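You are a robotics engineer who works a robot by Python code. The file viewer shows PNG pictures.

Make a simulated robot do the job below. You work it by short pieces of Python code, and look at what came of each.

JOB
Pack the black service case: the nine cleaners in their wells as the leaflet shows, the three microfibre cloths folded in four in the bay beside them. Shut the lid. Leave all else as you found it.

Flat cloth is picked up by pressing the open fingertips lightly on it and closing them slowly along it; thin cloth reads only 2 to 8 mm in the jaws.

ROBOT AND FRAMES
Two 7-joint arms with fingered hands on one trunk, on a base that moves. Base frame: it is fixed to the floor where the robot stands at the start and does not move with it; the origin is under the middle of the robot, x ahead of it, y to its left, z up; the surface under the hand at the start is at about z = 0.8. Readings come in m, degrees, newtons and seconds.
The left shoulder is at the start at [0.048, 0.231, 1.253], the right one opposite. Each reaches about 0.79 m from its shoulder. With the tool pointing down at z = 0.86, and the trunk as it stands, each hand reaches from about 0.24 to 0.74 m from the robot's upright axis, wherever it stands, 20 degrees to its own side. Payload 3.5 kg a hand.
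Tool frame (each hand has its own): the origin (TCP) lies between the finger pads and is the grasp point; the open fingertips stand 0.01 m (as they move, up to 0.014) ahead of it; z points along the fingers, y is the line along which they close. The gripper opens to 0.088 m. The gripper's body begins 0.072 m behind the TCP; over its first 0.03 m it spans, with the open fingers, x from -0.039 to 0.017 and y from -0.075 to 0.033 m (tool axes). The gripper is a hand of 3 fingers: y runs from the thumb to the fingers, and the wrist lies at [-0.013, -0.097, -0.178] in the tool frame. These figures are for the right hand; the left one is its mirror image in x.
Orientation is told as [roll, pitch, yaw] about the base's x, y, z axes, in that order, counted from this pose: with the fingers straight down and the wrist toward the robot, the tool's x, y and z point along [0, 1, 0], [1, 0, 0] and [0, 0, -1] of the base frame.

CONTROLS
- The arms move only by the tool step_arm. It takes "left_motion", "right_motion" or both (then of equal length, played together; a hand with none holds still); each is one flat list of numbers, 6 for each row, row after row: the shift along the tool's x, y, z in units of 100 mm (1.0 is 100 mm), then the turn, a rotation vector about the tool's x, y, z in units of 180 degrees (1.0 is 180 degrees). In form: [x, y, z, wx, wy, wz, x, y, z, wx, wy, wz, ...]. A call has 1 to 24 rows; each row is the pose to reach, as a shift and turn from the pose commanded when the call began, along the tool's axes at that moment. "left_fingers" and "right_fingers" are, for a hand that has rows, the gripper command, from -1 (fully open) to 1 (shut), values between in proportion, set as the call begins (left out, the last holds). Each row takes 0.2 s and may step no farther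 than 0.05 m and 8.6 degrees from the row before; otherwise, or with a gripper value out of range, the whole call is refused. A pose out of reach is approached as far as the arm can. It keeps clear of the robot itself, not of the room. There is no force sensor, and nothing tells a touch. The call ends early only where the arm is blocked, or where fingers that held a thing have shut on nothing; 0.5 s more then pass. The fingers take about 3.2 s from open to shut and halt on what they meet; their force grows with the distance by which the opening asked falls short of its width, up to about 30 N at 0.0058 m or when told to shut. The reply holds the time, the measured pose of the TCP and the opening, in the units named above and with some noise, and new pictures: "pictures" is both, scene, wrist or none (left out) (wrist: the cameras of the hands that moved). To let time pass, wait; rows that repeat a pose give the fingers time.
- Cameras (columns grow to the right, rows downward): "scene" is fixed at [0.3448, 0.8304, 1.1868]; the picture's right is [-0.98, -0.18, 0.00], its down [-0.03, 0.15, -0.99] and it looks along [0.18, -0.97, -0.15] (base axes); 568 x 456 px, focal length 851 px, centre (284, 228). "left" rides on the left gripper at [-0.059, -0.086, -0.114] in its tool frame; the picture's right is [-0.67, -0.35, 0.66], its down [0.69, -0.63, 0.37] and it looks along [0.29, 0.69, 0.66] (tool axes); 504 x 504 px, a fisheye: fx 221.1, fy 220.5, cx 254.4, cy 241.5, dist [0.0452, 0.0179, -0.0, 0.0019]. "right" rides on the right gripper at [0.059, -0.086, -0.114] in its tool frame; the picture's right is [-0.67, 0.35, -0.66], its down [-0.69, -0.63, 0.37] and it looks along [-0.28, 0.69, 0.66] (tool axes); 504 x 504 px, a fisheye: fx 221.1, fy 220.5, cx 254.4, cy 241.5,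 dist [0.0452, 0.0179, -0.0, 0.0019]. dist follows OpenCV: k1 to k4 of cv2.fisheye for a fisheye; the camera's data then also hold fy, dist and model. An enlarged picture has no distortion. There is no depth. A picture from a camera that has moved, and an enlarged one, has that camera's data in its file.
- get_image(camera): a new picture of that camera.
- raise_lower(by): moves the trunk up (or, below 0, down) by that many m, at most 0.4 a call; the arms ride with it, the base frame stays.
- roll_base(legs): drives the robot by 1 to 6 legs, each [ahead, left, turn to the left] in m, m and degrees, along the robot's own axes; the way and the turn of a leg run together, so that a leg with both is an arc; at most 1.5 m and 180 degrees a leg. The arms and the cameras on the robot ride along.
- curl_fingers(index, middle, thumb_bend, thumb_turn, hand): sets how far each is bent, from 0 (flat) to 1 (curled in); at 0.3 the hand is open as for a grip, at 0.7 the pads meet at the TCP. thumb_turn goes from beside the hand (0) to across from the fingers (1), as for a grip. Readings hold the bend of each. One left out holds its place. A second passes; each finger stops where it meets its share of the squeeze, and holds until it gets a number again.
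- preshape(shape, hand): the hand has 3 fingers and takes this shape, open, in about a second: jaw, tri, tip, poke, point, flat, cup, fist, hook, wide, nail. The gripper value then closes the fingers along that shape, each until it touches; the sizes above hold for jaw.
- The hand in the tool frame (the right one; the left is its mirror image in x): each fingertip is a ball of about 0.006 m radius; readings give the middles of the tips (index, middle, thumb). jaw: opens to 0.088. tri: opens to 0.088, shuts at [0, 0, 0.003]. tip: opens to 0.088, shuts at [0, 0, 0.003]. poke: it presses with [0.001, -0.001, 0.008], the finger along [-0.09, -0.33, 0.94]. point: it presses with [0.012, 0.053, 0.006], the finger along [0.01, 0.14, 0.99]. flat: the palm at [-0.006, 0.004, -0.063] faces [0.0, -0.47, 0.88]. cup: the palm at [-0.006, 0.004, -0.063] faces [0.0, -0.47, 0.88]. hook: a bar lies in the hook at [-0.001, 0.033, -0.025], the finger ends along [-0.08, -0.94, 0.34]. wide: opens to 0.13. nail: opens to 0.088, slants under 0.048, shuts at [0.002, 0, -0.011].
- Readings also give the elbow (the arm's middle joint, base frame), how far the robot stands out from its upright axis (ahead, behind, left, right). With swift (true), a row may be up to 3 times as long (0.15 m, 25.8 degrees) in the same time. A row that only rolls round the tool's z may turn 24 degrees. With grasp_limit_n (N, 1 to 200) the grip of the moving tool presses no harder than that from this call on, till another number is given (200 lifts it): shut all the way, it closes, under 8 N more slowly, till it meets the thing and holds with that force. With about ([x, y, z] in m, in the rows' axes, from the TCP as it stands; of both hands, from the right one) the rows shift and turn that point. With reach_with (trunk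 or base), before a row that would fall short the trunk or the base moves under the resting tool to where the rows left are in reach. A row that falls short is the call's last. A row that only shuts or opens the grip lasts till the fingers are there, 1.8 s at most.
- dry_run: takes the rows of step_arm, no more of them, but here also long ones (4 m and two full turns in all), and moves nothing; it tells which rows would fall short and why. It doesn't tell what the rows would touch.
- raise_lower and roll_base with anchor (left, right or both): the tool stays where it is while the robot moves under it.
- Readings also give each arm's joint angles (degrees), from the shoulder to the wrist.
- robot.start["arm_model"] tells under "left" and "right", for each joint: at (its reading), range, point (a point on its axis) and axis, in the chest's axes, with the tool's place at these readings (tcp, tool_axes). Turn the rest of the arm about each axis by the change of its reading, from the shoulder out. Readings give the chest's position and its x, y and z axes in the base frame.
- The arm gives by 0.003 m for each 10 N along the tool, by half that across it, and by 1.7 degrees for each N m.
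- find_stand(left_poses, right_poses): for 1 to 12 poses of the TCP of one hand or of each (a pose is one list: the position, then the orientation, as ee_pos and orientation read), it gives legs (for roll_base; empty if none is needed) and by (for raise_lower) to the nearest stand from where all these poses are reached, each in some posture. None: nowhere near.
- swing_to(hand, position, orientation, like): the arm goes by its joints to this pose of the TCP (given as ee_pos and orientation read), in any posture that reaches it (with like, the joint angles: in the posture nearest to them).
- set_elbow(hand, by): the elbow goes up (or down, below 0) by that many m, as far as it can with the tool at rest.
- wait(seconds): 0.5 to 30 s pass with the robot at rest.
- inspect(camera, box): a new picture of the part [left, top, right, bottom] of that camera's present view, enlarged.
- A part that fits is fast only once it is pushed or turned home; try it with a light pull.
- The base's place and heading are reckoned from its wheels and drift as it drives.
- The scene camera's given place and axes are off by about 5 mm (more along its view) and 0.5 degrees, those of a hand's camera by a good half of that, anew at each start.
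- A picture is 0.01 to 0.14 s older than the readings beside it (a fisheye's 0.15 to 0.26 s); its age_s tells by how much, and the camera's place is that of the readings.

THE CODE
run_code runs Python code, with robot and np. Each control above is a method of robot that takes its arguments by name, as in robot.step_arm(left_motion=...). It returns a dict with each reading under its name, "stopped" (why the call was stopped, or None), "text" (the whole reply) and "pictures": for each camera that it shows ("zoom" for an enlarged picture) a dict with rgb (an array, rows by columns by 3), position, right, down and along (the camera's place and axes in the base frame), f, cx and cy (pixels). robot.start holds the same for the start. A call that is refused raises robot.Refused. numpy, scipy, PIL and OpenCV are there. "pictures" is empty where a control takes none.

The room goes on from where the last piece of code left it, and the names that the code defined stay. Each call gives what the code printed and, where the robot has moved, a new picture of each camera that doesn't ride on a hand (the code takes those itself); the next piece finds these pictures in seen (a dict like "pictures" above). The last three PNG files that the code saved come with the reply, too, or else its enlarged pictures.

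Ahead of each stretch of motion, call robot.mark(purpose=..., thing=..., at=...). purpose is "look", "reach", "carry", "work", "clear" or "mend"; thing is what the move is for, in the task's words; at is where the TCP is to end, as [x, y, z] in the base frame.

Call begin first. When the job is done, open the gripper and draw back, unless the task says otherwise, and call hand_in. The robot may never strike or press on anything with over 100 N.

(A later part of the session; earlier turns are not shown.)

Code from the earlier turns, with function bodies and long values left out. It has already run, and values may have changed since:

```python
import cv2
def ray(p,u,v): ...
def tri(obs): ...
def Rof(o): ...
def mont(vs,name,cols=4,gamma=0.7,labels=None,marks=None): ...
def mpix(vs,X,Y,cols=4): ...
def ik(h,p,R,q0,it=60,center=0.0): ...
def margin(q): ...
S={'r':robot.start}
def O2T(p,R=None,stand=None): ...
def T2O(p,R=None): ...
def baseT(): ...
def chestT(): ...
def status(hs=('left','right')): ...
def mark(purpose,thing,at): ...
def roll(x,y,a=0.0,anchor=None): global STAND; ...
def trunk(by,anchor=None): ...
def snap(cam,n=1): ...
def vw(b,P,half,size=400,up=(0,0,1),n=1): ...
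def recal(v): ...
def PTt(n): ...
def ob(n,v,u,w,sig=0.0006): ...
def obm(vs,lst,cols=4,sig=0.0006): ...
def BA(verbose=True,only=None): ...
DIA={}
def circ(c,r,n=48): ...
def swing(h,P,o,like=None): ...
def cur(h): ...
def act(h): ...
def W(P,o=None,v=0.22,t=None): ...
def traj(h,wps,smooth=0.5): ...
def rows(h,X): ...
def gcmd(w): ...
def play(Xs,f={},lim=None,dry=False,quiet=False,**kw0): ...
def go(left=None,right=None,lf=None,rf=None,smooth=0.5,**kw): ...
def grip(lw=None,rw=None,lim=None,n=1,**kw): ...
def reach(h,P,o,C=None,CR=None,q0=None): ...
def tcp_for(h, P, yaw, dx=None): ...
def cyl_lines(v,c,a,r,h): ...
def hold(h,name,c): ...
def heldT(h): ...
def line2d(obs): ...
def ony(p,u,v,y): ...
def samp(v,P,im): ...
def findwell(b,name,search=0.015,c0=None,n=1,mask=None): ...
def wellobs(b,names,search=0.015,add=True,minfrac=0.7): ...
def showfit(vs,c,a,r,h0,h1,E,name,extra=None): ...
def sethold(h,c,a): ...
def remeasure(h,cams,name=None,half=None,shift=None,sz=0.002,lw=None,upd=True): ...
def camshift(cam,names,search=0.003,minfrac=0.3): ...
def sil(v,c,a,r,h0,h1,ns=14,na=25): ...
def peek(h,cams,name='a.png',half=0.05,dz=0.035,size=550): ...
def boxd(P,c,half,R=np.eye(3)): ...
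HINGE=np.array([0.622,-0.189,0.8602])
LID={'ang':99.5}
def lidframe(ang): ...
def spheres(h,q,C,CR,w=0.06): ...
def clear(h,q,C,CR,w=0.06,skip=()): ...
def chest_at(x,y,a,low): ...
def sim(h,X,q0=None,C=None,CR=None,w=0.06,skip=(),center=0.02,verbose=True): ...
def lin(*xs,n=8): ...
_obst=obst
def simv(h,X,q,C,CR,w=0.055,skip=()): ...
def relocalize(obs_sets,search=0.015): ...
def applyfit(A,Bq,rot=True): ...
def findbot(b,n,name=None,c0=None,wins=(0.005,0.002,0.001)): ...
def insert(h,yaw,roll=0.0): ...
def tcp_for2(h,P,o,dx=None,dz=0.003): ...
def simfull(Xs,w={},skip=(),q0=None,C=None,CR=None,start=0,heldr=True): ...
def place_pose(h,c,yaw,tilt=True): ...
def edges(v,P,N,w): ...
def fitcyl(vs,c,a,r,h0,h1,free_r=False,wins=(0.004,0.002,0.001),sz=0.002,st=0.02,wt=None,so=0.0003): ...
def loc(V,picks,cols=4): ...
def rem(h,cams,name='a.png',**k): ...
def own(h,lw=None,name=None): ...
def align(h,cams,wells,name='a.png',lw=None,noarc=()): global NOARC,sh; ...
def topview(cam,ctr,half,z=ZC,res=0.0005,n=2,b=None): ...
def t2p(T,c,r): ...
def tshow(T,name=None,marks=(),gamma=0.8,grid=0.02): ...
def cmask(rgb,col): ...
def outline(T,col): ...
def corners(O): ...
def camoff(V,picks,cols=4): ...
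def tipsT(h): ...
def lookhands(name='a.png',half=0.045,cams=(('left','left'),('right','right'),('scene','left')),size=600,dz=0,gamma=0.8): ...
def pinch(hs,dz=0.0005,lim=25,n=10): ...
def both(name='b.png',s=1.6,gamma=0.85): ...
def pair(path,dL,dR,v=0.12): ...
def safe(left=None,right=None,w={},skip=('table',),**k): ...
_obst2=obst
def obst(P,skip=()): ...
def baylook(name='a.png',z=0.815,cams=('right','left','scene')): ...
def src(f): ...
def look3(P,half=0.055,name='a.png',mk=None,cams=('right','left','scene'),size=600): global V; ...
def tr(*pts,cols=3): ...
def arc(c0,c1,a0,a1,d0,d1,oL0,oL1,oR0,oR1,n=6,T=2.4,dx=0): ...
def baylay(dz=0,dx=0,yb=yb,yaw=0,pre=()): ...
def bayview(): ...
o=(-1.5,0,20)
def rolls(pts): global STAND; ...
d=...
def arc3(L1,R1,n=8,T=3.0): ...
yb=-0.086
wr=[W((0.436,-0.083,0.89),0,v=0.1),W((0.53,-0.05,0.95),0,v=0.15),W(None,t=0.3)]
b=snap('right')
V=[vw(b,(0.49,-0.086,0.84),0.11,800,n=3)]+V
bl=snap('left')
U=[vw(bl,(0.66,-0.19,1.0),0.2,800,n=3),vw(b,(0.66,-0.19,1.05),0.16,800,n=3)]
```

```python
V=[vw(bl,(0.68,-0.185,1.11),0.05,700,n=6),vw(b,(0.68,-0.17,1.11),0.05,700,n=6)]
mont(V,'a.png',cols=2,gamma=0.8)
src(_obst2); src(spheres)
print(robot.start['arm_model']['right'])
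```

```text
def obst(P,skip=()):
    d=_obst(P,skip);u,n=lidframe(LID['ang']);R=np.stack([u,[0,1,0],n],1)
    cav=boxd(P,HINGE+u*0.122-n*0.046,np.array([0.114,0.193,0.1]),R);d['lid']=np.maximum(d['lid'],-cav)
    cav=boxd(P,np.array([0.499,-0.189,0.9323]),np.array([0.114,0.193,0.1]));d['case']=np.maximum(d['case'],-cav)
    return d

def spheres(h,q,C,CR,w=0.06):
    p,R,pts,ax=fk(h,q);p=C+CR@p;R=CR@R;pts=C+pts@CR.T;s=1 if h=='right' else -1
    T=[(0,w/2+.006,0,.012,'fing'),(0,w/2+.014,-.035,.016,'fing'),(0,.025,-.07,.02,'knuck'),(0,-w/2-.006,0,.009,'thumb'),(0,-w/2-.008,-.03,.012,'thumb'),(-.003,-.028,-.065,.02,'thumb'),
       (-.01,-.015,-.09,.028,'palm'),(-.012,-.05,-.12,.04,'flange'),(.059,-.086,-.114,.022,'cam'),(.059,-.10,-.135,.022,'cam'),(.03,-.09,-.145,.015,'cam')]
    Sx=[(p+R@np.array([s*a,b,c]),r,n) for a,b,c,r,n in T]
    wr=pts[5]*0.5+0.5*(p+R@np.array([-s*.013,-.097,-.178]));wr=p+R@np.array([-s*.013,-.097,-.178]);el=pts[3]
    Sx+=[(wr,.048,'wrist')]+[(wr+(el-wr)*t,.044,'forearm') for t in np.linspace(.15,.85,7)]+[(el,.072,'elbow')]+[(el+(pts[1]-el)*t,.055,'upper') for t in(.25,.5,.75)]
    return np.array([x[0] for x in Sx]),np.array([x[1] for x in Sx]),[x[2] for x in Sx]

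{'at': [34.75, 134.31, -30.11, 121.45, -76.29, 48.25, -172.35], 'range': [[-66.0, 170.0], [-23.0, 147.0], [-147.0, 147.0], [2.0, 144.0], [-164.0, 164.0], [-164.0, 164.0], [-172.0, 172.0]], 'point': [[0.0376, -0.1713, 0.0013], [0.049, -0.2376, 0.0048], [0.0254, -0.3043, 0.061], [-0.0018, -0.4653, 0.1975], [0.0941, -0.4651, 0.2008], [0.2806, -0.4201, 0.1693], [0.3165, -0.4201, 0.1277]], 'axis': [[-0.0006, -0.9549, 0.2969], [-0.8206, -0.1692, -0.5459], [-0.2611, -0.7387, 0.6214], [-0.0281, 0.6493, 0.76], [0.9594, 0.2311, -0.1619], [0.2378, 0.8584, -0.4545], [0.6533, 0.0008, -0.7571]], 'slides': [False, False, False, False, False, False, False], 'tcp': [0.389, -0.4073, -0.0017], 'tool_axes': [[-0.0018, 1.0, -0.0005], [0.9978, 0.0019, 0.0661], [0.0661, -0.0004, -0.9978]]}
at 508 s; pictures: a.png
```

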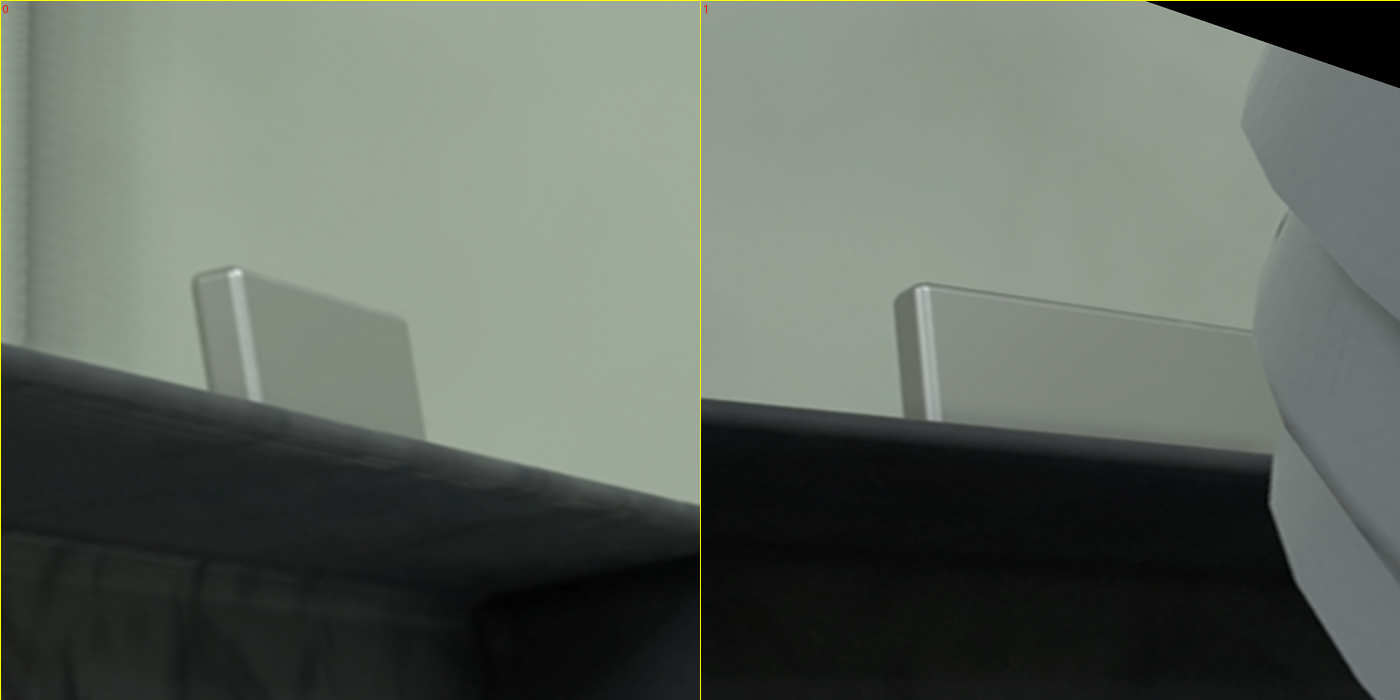

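```python
A1,r1=tr((237,268),(922,285),cols=2);A2,r2=tr((193,278),(895,300),cols=2)
print(A1,r1,A2,r2)
u,n=lidframe(99.5)
for A in (A1,A2): print('u,n',(A-HINGE)@u,(A-HINGE)@n)
# far end of tab along y on line through A1
o,d=ray(V[0],(407,320)) if True else None
print(o,d)
```

```text
[ 0.6857 -0.1517  1.1184] [0.0003, 0.0003] [ 0.6919 -0.1514  1.1172] [0.0003, 0.0003]
u,n 0.26520886382289277 0.020174366842871275
u,n 0.26503315200939925 0.026570492639658043
Traceback (most recent call last):
  File "code235", line 6, in <module>
    o,d=ray(V[0],(407,320)) if True else None
        ~~~^^^^^^^^^^^^^^^^
TypeError: ray() missing 1 required positional argument: 'v'
at 508 s; pictures: none, as the robot has not moved
```

```python
def lidpose(ang,p0=-2,p1=-68,yaw=0,uu=0.257,nn=0.0233,y=-0.187):
    u,n=lidframe(ang);P=HINGE+u*uu+n*nn;P[1]=y
    f=(99.5-ang)/99.5
    return np.r_[P,0,p0+(p1-p0)*f,yaw]
def lidsim(C,CR,q0=None,**k):
    q=np.array(S['r']['right_joint angles'] if q0 is None else q0,float)
    x0=cur('right');x1=lidpose(99.5,**k)
    for t in np.linspace(0,1,12):
        x=x0+(x1-x0)*t;q,e=ik('right',CR.T@(x[:3]-C),CR.T@Rof(x[3:]),q,40,0)
    for ang in np.linspace(99.5,0,21):
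        x=lidpose(ang,**k);q,e=ik('right',CR.T@(x[:3]-C),CR.T@Rof(x[3:]),q,60,0)
        LID['ang']=ang
        P,r,nm=spheres('right',q,C,CR,0.006);o=obst(P)
        best=sorted((round(float((v-r)[(v-r).argmin()]),3),kk,nm[(v-r).argmin()]) for kk,v in o.items())[:3]
        if round(ang/4.975)%4==0: print(' ',round(ang),x.round(3)[[0,2,4]],'e',round(e,4),'m',round(margin(q)),q.round(0),best,'elb',P[nm.index('elbow')].round(2))
    LID['ang']=99.5
C,CR=chestT()
print('here');lidsim(C,CR)
print('here, p0 -12');lidsim(C,CR,p0=-12)
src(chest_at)
```

```text
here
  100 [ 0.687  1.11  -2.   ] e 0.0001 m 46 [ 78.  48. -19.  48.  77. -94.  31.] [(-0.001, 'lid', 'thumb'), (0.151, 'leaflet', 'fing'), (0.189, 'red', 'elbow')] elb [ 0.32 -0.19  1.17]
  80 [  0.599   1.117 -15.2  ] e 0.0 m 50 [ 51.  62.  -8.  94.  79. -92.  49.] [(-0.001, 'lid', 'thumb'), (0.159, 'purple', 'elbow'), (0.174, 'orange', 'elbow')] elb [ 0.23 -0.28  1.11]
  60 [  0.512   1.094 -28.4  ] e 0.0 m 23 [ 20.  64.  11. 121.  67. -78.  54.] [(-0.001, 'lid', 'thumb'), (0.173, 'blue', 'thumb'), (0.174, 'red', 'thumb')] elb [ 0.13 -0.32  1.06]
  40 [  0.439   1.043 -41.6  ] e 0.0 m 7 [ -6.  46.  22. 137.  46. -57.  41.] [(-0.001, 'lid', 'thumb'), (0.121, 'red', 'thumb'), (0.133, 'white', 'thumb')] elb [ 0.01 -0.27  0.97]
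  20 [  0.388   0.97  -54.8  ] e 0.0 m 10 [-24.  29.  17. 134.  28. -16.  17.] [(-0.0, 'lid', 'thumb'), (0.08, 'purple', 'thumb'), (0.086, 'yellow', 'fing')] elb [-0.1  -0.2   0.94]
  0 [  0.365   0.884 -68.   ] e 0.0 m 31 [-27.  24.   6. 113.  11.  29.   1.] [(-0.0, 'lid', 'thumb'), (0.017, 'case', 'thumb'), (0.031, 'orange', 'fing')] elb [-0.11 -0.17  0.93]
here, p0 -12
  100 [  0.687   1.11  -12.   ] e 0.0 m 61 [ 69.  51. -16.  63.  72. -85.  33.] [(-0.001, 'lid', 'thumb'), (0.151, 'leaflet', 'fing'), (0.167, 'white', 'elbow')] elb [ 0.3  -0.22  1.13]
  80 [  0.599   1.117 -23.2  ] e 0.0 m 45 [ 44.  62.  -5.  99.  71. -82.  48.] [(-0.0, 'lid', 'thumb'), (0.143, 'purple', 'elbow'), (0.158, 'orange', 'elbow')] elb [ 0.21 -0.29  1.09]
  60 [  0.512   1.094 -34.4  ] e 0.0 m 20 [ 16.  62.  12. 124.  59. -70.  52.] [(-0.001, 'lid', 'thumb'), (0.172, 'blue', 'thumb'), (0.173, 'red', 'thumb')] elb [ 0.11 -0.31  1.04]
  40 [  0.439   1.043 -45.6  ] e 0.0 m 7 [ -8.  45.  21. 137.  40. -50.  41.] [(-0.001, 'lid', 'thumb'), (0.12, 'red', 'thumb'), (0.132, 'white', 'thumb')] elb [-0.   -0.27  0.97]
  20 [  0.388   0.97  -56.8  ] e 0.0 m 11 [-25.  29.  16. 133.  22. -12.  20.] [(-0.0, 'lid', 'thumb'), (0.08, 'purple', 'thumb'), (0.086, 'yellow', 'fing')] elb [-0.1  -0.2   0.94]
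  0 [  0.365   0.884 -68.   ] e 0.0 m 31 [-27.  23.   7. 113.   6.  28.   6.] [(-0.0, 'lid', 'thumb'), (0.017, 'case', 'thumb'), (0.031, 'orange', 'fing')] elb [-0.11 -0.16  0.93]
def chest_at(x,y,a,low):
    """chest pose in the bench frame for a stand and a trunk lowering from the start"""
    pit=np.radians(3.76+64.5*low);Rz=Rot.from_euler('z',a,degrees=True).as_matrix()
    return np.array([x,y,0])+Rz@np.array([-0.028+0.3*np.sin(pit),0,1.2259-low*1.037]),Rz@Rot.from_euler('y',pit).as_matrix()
at 508 s; pictures: none, as the robot has not moved
```

```python
K=dict(p0=-4,p1=-66)
g=lidpose(99.5,**K);u,n=lidframe(99.5)
pre=g[:3]+u*0.034
wr=[W((0.555,-0.10,1.07),(0,-2,0),v=0.22),W((0.61,-0.16,1.15),(0,-4,0),v=0.22),W(pre,(0,-4,0),v=0.16),W(None,t=0.3)]
print(g,pre)
q=safe(None,wr,w={'right':0.034,'left':0.04})
X=np.array([np.r_[w['P'],w['o']] for w in wr[:3]]+[g]+[lidpose(a,**K) for a in np.linspace(94,0,20)])
print(robot.dry_run(right_motion=rows('right',X))['text'])
```

```text
[ 0.6874 -0.187   1.1098  0.     -4.      0.    ] [ 0.693  -0.187   1.1434]
12 rows err 0.0001 margin 35 [(0.007, 'r', 'lid', 'thumb', 8), (0.088, 'r', 'case', 'fing', 0), (0.104, 'r', 'orange', 'elbow', 0), (0.107, 'r', 'purple', 'elbow', 1), (0.111, 'r', 'red', 'fing', 1)] {'right': [83.0, 47.0, -18.0, 45.0, 76.0, -95.0, 29.0]}
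every row is in reach
right fingertips at the last pose, as now bent (base frame): [[0.263, -0.299, 0.903], [0.257, -0.312, 0.903], [0.242, -0.296, 0.86]]
at 508 s; pictures: scene
```

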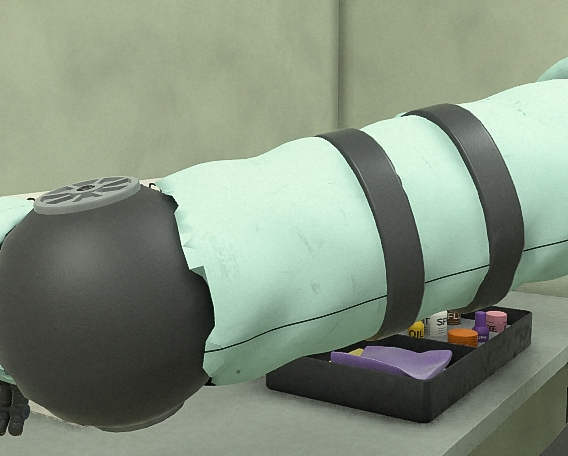

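```python
pre=g[:3]+u*0.036
wr=[W((0.555,-0.10,1.07),(0,-2,0),v=0.22),W((0.61,-0.16,1.157),(0,-4,0),v=0.22),W((0.67,-0.184,1.157),(0,-4,0),v=0.18),W(pre,(0,-4,0),v=0.12),W(None,t=0.3)]
q=safe(None,wr,w={'right':0.034,'left':0.04})
mark('reach','lid',g[:3])
go(None,wr)
tabP=[HINGE+u*0.265+n*nn+[0,yy+0.189,0] for nn in(0.020,0.0265) for yy in(-0.152,-0.222)]
look3((0.688,-0.187,1.12),0.06,'a.png',mk=tabP,cams=('right','left'),size=800)
```

```text
13 rows err 0.0001 margin 35 [(0.009, 'r', 'lid', 'thumb', 9), (0.088, 'r', 'case', 'fing', 0), (0.104, 'r', 'orange', 'elbow', 0), (0.107, 'r', 'purple', 'elbow', 1), (0.111, 'r', 'red', 'fing', 1)] {'right': [83.0, 47.0, -18.0, 44.0, 76.0, -95.0, 29.0]}
t 511.1 stopped None base [-0.012  0.19   0.268] trunk [-0.249, 0.206] out [0.76, 0.26, 0.55, 0.46]
  right [ 0.6939 -0.188   1.1456] [ 0.1 -3.8 -0. ] err mm [ 0.6 -1.   0.3] w 0.0343 q [83.1, 47.5, -17.9, 45.2, 76.1, -95.6, 29.7] elb [ 0.32 -0.18  1.19]
at 511 s; pictures: scene, a.png
```

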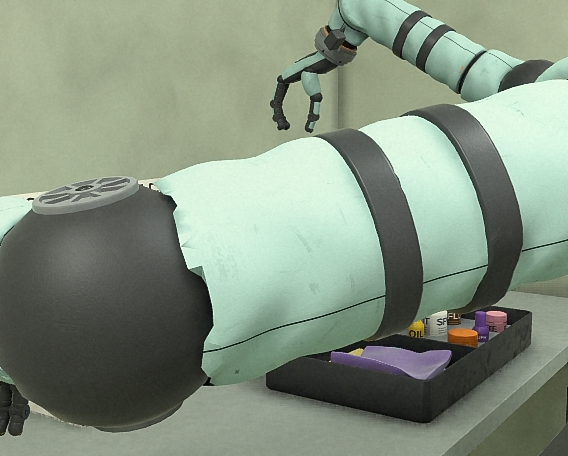

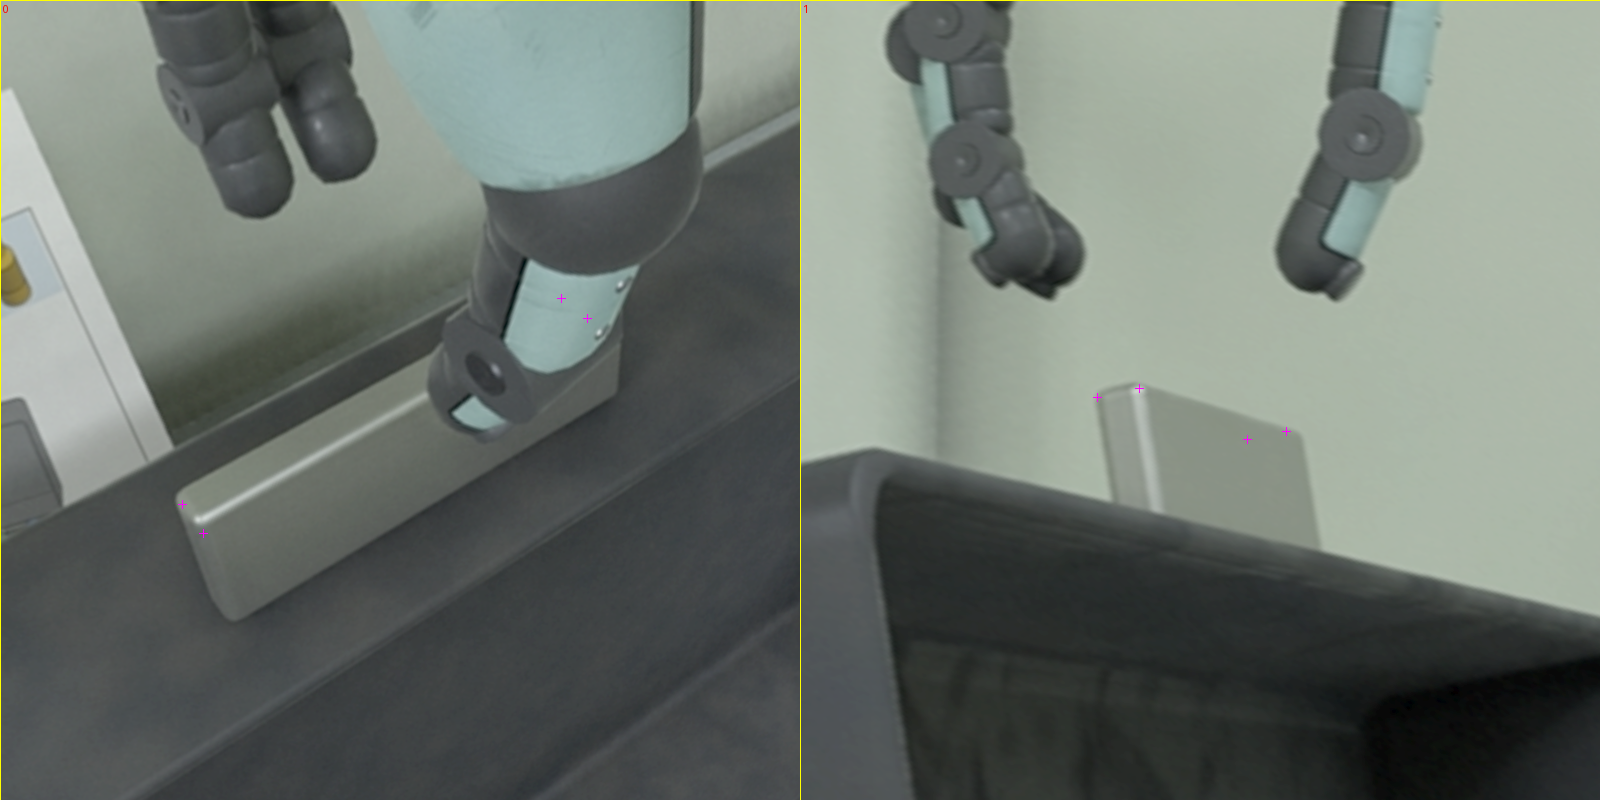

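```python
bs=snap('scene');ref=vw(bs,(0.45,-0.1,0.83),0.14,700,n=2)
K=dict(p0=-4,p1=-66,uu=0.2585)
g=lidpose(99.5,**K)
go(None,[W(g[:3],g[3:],v=0.06),W(None,t=0.2)])
grip(rw=0,lim=10,n=6)
print(S['r']['right_fingertips'])
look3(g[:3],0.05,'b.png',cams=('right','left'),size=700)
```

```text
t 512.6 stopped None base [-0.012  0.19   0.268] trunk [-0.249, 0.206] out [0.75, 0.26, 0.55, 0.46]
  right [ 0.6875 -0.1878  1.1109] [ 0.1 -3.8 -0. ] err mm [-0.2 -0.8 -0.4] w 0.0343 q [76.1, 48.4, -17.3, 52.7, 76.1, -94.2, 32.2] elb [ 0.32 -0.2   1.16]
t 515.4 stopped None base [-0.012  0.19   0.268] trunk [-0.249, 0.206] out [0.74, 0.26, 0.55, 0.46]
  right [ 0.6875 -0.1876  1.1112] [ 0.1 -3.8 -0. ] err mm [-0.1 -0.6 -0.1] w 0.0027 q [76.1, 48.4, -17.2, 52.7, 76.2, -94.3, 32.3] elb [ 0.32 -0.2   1.16]
[[0.0052, 0.005, 0.0042], [-0.0092, 0.0061, 0.0025], [-0.0006, -0.0099, 0.0016]]
at 515 s; pictures: scene, b.png
```

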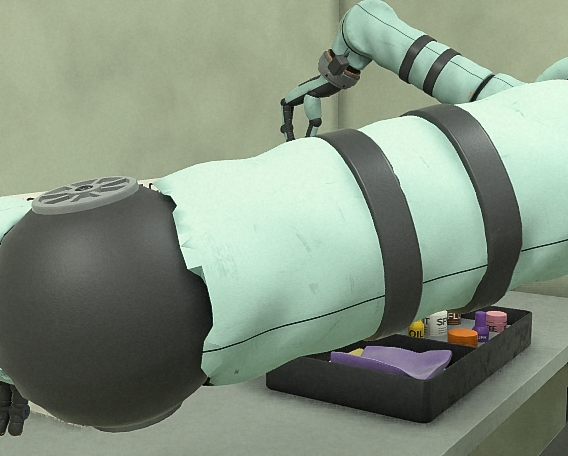

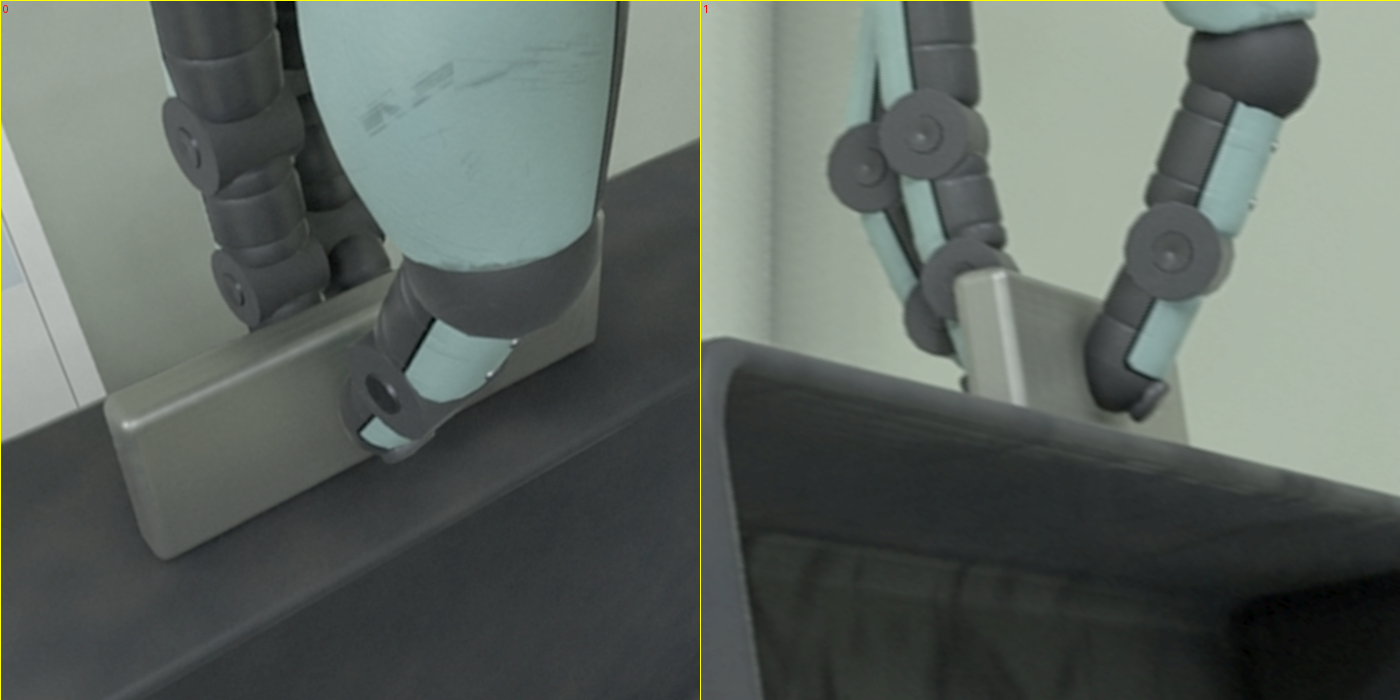

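```python
def lidW(a0,a1,rate=22,n=None):
    n=n or max(2,int(abs(a1-a0)/3));A=np.linspace(a0,a1,n+1)[1:]
    return [W(lidpose(a,**K)[:3],lidpose(a,**K)[3:],v=1,t=abs(a1-a0)/n/rate) for a in A]
mark('work','lid',lidpose(0,**K)[:3])
go(None,lidW(99.5,84,rate=14)+[W(None,t=0.2)])
print(S['r']['right_fingertips'])
now=vw(snap('scene'),(0.45,-0.1,0.83),0.14,700,n=2)
bl=snap('left');u_,n_=lidframe(84)
mk=[HINGE+u_*0.265+n_*nn+[0,0.037,0] for nn in(0.020,0.0265)]+[HINGE+u_*0.24+[0,0.197,0]]
V=[ref,now,vw(bl,(0.58,-0.1,0.98),0.2,700,n=2)]
mont(V,'a.png',cols=3,marks=[None,None,mk])
print(cv2.phaseCorrelate(ref['rgb'][350:650].mean(2),now['rgb'][350:650].mean(2)))
```

```text
t 517.5 stopped None base [-0.012  0.19   0.268] trunk [-0.249, 0.206] out [0.66, 0.26, 0.55, 0.53]
  right [ 0.6175 -0.1879  1.1189] [ -0.1 -13.4  -0. ] err mm [-0.6 -0.9 -0.8] w 0.0023 q [55.8, 59.4, -9.7, 88.0, 79.2, -94.2, 47.1] elb [ 0.25 -0.27  1.11]
[[0.0052, 0.005, 0.0042], [-0.0092, 0.0061, 0.0025], [-0.0006, -0.0099, 0.0016]]
((-0.013200117069516182, 0.010030162097905304), 0.809247439016491)
at 517 s; pictures: scene
```

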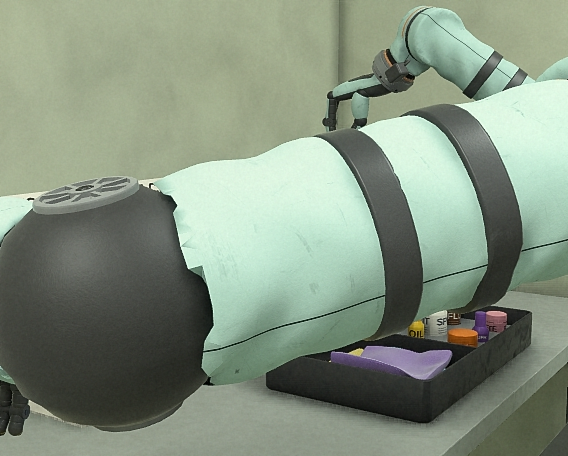

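View /tmp/a.png

```text
The path /tmp/a.png does not exist. Please provide a valid path.
```

```python
V=[vw(snap('right'),act('right')[:3],0.05,700,n=2),vw(snap('left'),(0.58,-0.1,0.98),0.2,700,n=2)]
mont(V,'c.png',cols=2,marks=[None,mk])
```

```text
at 517 s; pictures: c.png
```

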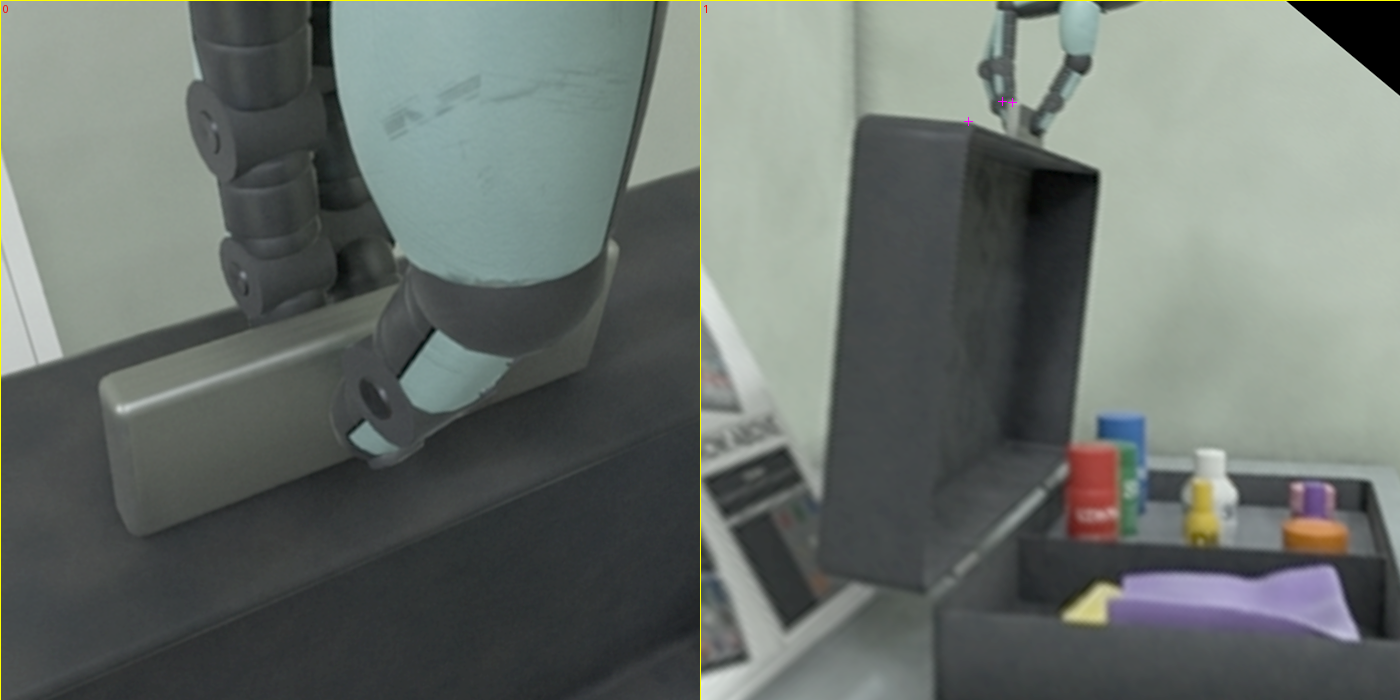

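```python
go(None,lidW(84,8,rate=22)+[W(None,t=0.2)])
print(S['r']['right_fingertips'])
now=vw(snap('scene'),(0.45,-0.1,0.83),0.14,700,n=2)
u_,n_=lidframe(8)
mk=[HINGE+u_*0.265+n_*nn+[0,0.037,0] for nn in(0.020,0.0265)]+[HINGE+u_*0.24+[0,0.197,0]]
V=[vw(snap('right'),act('right')[:3]+[0.02,0,0],0.08,650,n=2),vw(snap('left'),(0.48,-0.05,0.87),0.16,650,n=2),vw(snap('scene'),(0.45,-0.1,0.85),0.16,650,n=2)]
mont(V,'d.png',cols=3,marks=[mk]*3)
print(cv2.phaseCorrelate(ref['rgb'][420:650].mean(2),now['rgb'][420:650].mean(2)))
```

```text
t 521.8 stopped None base [-0.012  0.19   0.268] trunk [-0.249, 0.206] out [0.57, 0.26, 0.55, 0.44]
  right [ 0.3689 -0.1883  0.9192] [ -0.1 -61.4  -0.1] err mm [-0.4 -1.3 -0. ] w 0.0004 q [-29.2, 26.1, 10.4, 124.7, 21.0, 8.9, 4.8] elb [-0.12 -0.18  0.94]
[[0.0036, 0.0047, 0.0047], [-0.0095, 0.0062, 0.0027], [0.0002, -0.012, 0.0029]]
((-0.004563715697656789, -0.06061039736428597), 0.7391909419088022)
at 522 s; pictures: scene, d.png
```

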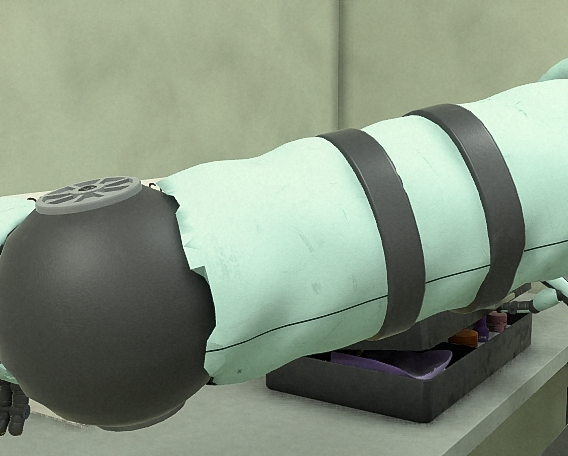

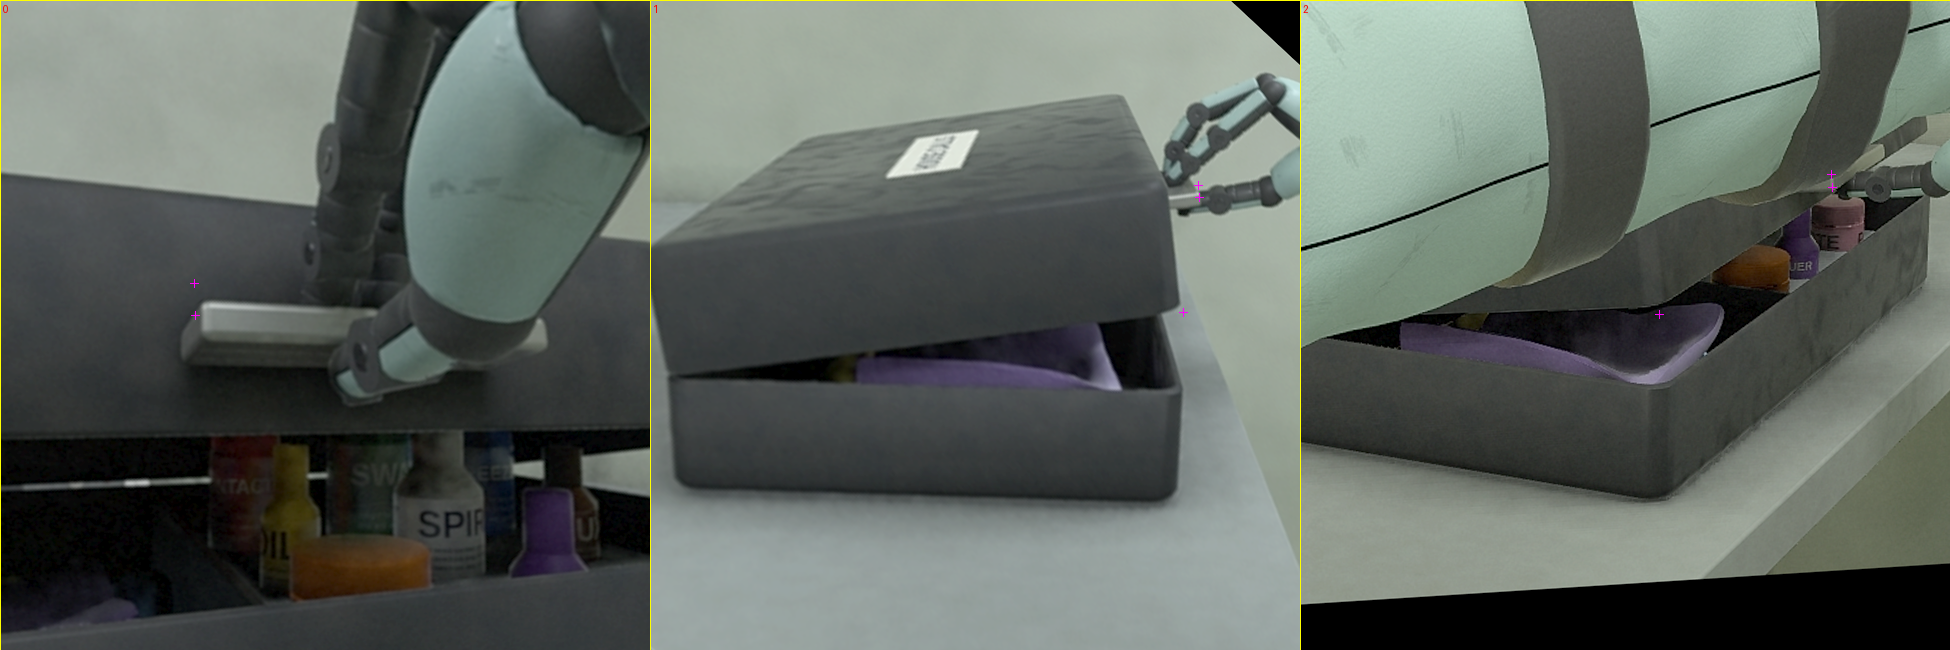

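```python
go(None,lidW(8,-0.5,rate=7,n=4)+[W(None,t=0.4)])
print(S['r']['right_fingertips'])
u_,n_=lidframe(0)
V=[vw(snap('right'),(0.38,-0.17,0.865),0.08,650,n=3),vw(snap('left'),(0.48,-0.05,0.87),0.16,650,n=3),vw(snap('scene'),(0.43,-0.1,0.85),0.14,650,n=2)]
mont(V,'e.png',cols=3)
```

```text
t 524.1 stopped None base [-0.012  0.19   0.268] trunk [-0.249, 0.206] out [0.57, 0.26, 0.55, 0.44]
  right [ 0.3621 -0.1883  0.8838] [  0.  -66.7  -0.1] err mm [-1.3 -1.3  2.6] w 0.0016 q [-28.4, 25.1, 5.8, 114.7, 14.0, 26.5, 0.0] elb [-0.12 -0.17  0.94]
[[0.006, 0.0069, 0.0042], [-0.0092, 0.0077, 0.0038], [0.0003, -0.0098, 0.0029]]
at 524 s; pictures: scene, e.png
```

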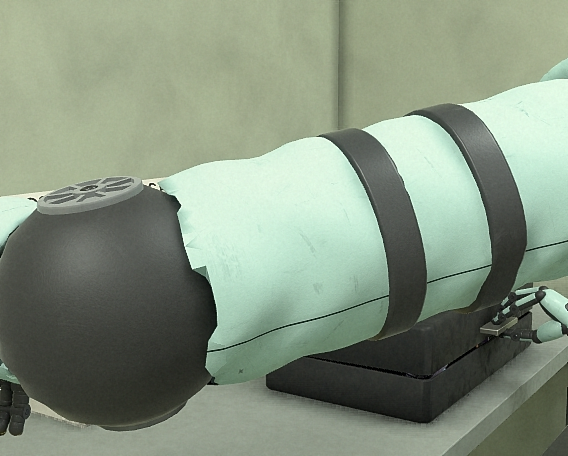

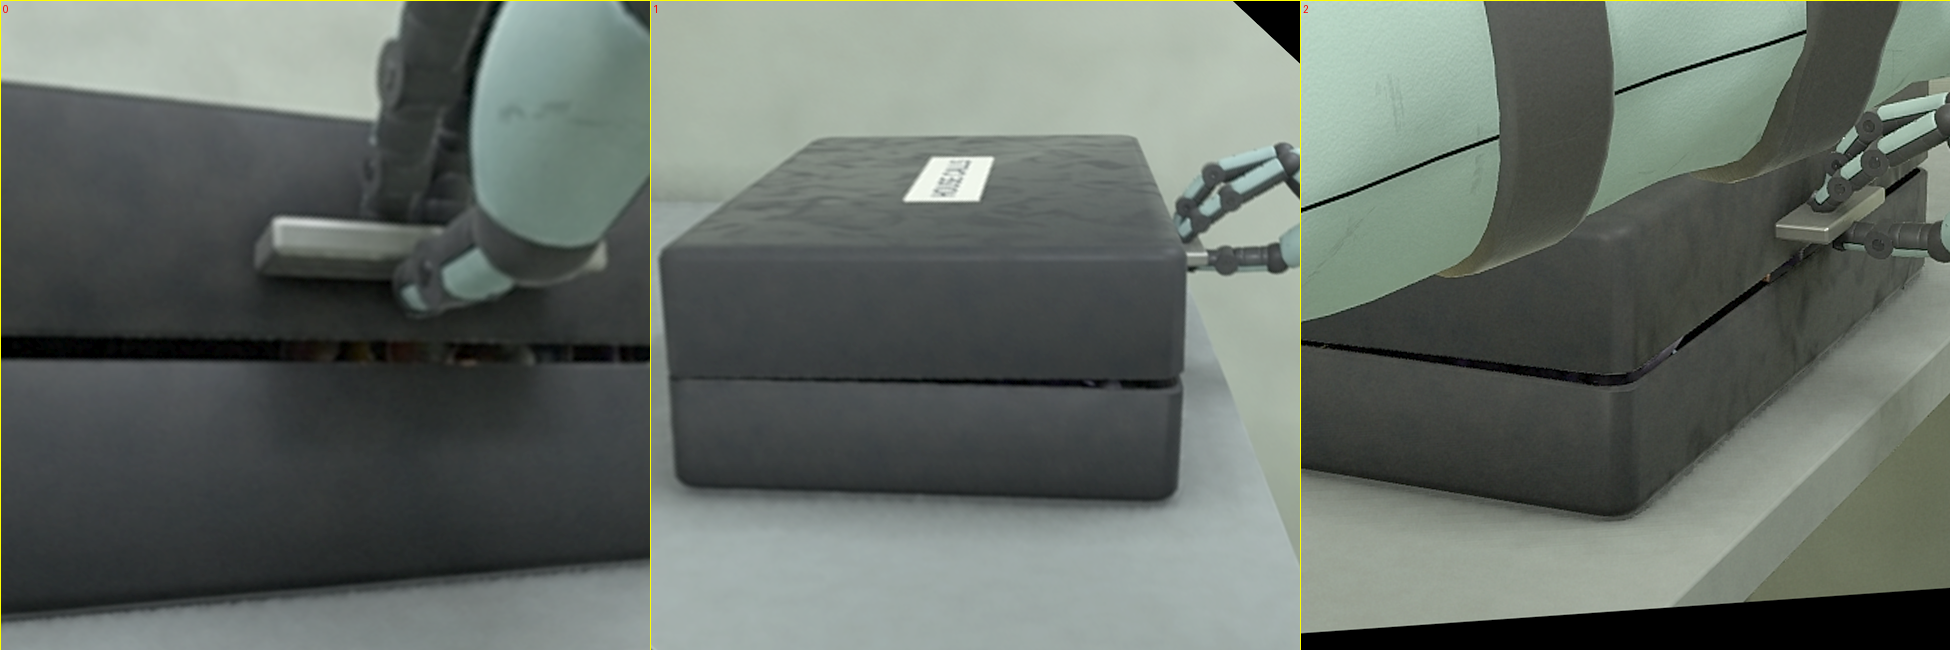

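```python
bl=snap('left');bs=snap('scene')
V=[vw(bl,(0.61,0.008,0.875),0.05,600,n=4),vw(bl,(0.39,0.008,0.875),0.05,600,n=4),vw(bs,(0.39,0.008,0.875),0.05,600,n=3)]
mk=[(x,0.008,z) for x in(0.60,0.40) for z in(0.858,0.860,0.916,0.918)]
mont(V,'f.png',cols=3,marks=[mk]*3,gamma=0.6)
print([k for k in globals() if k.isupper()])
print(DIA if 'DIA' in globals() else None)
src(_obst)
```

```text
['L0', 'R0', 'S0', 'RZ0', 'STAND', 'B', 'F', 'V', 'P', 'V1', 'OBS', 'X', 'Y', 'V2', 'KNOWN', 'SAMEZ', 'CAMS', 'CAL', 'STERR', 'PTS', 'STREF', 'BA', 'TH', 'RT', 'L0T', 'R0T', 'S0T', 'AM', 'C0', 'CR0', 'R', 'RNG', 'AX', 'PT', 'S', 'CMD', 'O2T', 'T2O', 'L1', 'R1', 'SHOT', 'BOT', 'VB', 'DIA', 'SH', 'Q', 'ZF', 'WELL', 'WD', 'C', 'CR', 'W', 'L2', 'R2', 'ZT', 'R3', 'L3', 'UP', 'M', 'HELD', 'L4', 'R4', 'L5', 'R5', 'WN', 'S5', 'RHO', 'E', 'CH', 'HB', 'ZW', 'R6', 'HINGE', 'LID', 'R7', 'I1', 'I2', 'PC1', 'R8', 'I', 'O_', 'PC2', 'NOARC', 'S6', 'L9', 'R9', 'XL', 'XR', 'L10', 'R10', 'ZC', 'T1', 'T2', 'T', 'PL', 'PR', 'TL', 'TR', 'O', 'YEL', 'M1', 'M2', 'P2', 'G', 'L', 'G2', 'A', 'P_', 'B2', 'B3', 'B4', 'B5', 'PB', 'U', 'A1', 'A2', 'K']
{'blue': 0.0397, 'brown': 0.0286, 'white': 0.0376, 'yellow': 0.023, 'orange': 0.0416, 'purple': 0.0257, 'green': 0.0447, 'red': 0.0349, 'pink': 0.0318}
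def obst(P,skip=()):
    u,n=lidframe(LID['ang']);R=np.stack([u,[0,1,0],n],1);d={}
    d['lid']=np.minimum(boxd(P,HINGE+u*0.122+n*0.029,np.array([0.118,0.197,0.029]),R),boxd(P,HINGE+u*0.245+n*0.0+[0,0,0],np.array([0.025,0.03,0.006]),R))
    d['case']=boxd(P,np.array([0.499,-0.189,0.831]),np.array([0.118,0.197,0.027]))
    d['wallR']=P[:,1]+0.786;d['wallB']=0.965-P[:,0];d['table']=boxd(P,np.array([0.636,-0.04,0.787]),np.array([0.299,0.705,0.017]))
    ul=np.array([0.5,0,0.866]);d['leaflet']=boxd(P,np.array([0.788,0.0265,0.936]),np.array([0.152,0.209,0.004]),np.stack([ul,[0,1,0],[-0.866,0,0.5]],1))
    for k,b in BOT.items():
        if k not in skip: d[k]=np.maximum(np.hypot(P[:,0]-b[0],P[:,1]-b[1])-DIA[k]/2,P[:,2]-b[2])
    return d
at 524 s; pictures: f.png
```

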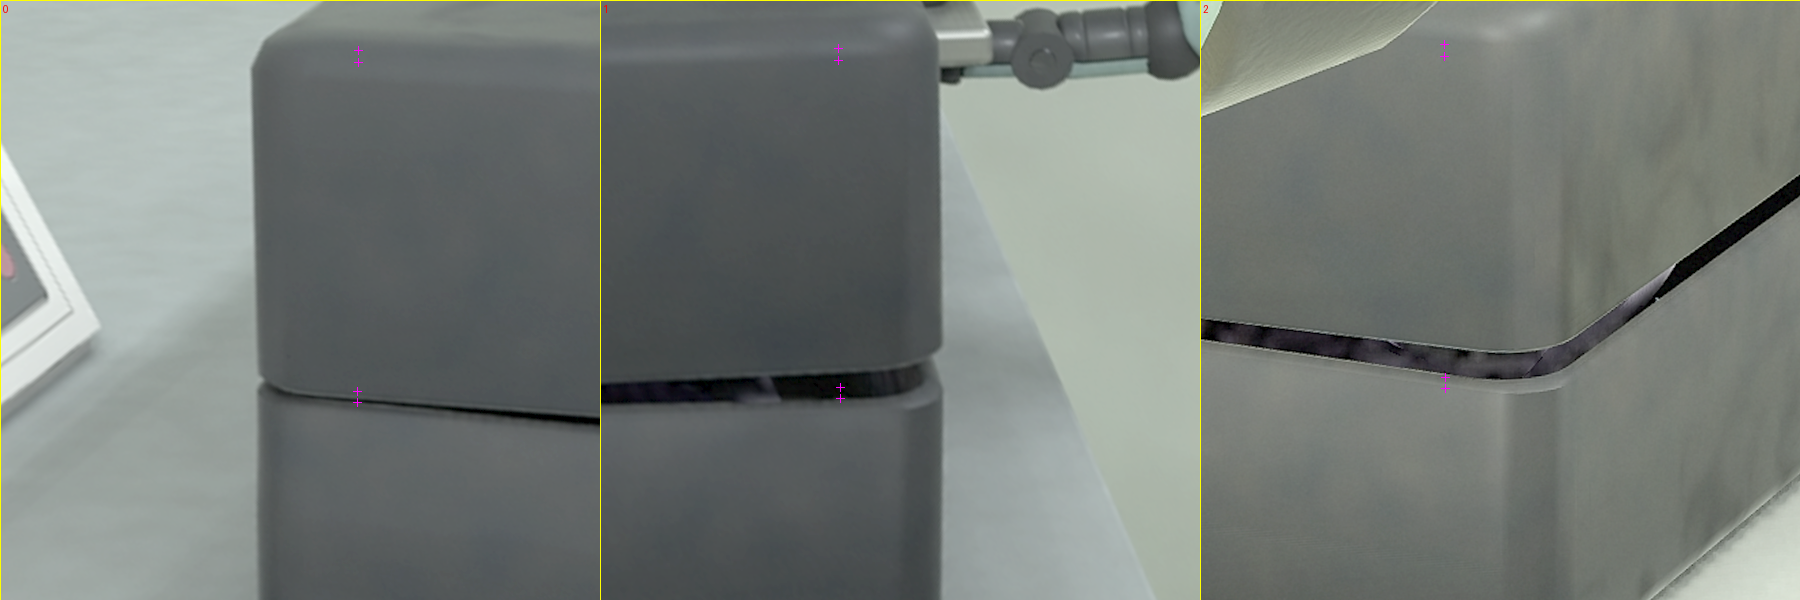

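```python
x=cur('right')
go(None,[W(x[:3]+[0,0,-0.004],None,t=0.8),W(None,t=0.4)],rf=0,lim=30)
print(S['r']['right_fingertips'])
def gapview(name):
    global V
    bl=snap('left');bs=snap('scene')
    V=[vw(snap('right'),(0.38,-0.17,0.865),0.06,600,n=3),vw(bl,(0.5,0.008,0.86),0.14,600,n=4),vw(bs,(0.39,0.008,0.85),0.06,600,n=3)]
    mont(V,name,cols=3,gamma=0.6)
gapview('g.png')
```

```text
t 525.8 stopped None base [-0.012  0.19   0.268] trunk [-0.249, 0.206] out [0.57, 0.26, 0.55, 0.44]
  right [ 0.3618 -0.1885  0.8805] [ -0.1 -67.2  -0.1] err mm [-1.5 -1.5  3.3] w 0.0 q [-28.1, 25.0, 5.5, 113.6, 13.3, 28.0, -0.5] elb [-0.12 -0.17  0.94]
[[0.0048, 0.0057, 0.0036], [-0.0086, 0.0067, 0.0045], [0.0006, -0.01, 0.0024]]
at 526 s; pictures: scene, g.png
```

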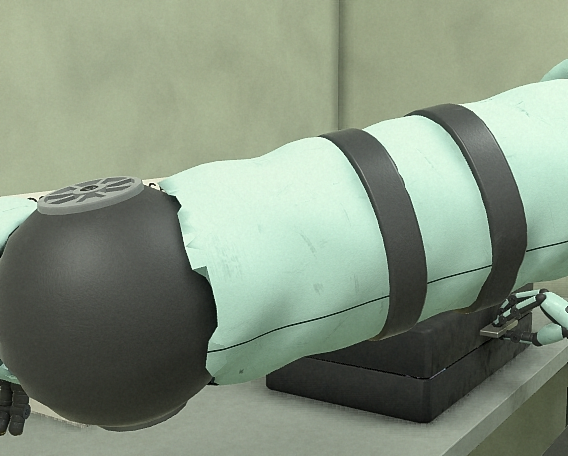

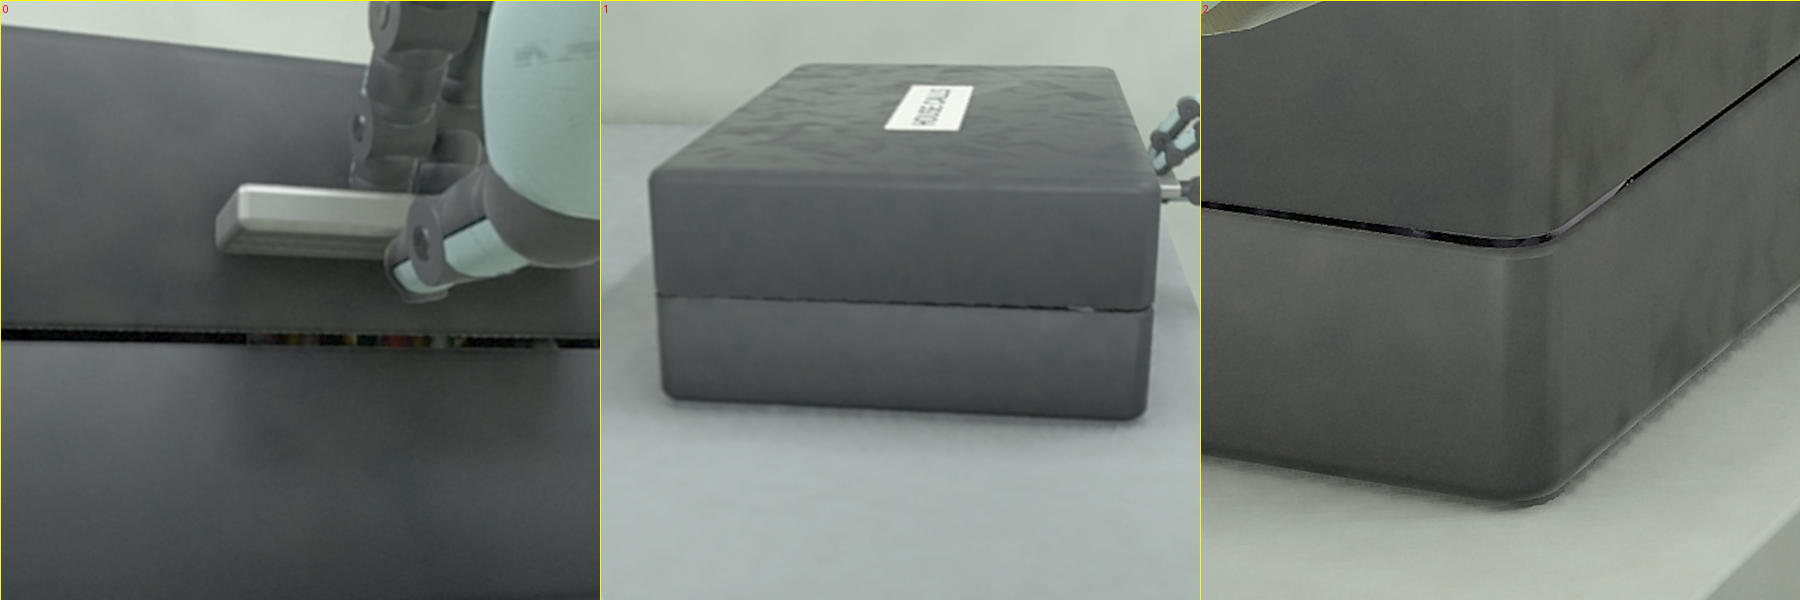

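```python
x=cur('right')
go(None,[W(x[:3]+[0,0,-0.003],None,t=0.6),W(None,t=0.4)])
print(S['r']['right_fingertips'])
gapview('h.png')
```

```text
t 527.3 stopped None base [-0.012  0.19   0.268] trunk [-0.249, 0.206] out [0.57, 0.26, 0.55, 0.44]
  right [ 0.3615 -0.1885  0.8786] [ -0.3 -67.3   0.1] err mm [-1.8 -1.5  4.4] w 0.0 q [-28.0, 24.9, 5.4, 113.1, 13.0, 28.6, -0.6] elb [-0.12 -0.17  0.94]
[[0.0048, 0.0057, 0.0036], [-0.0086, 0.0067, 0.0045], [0.0006, -0.01, 0.0024]]
at 527 s; pictures: scene, h.png
```

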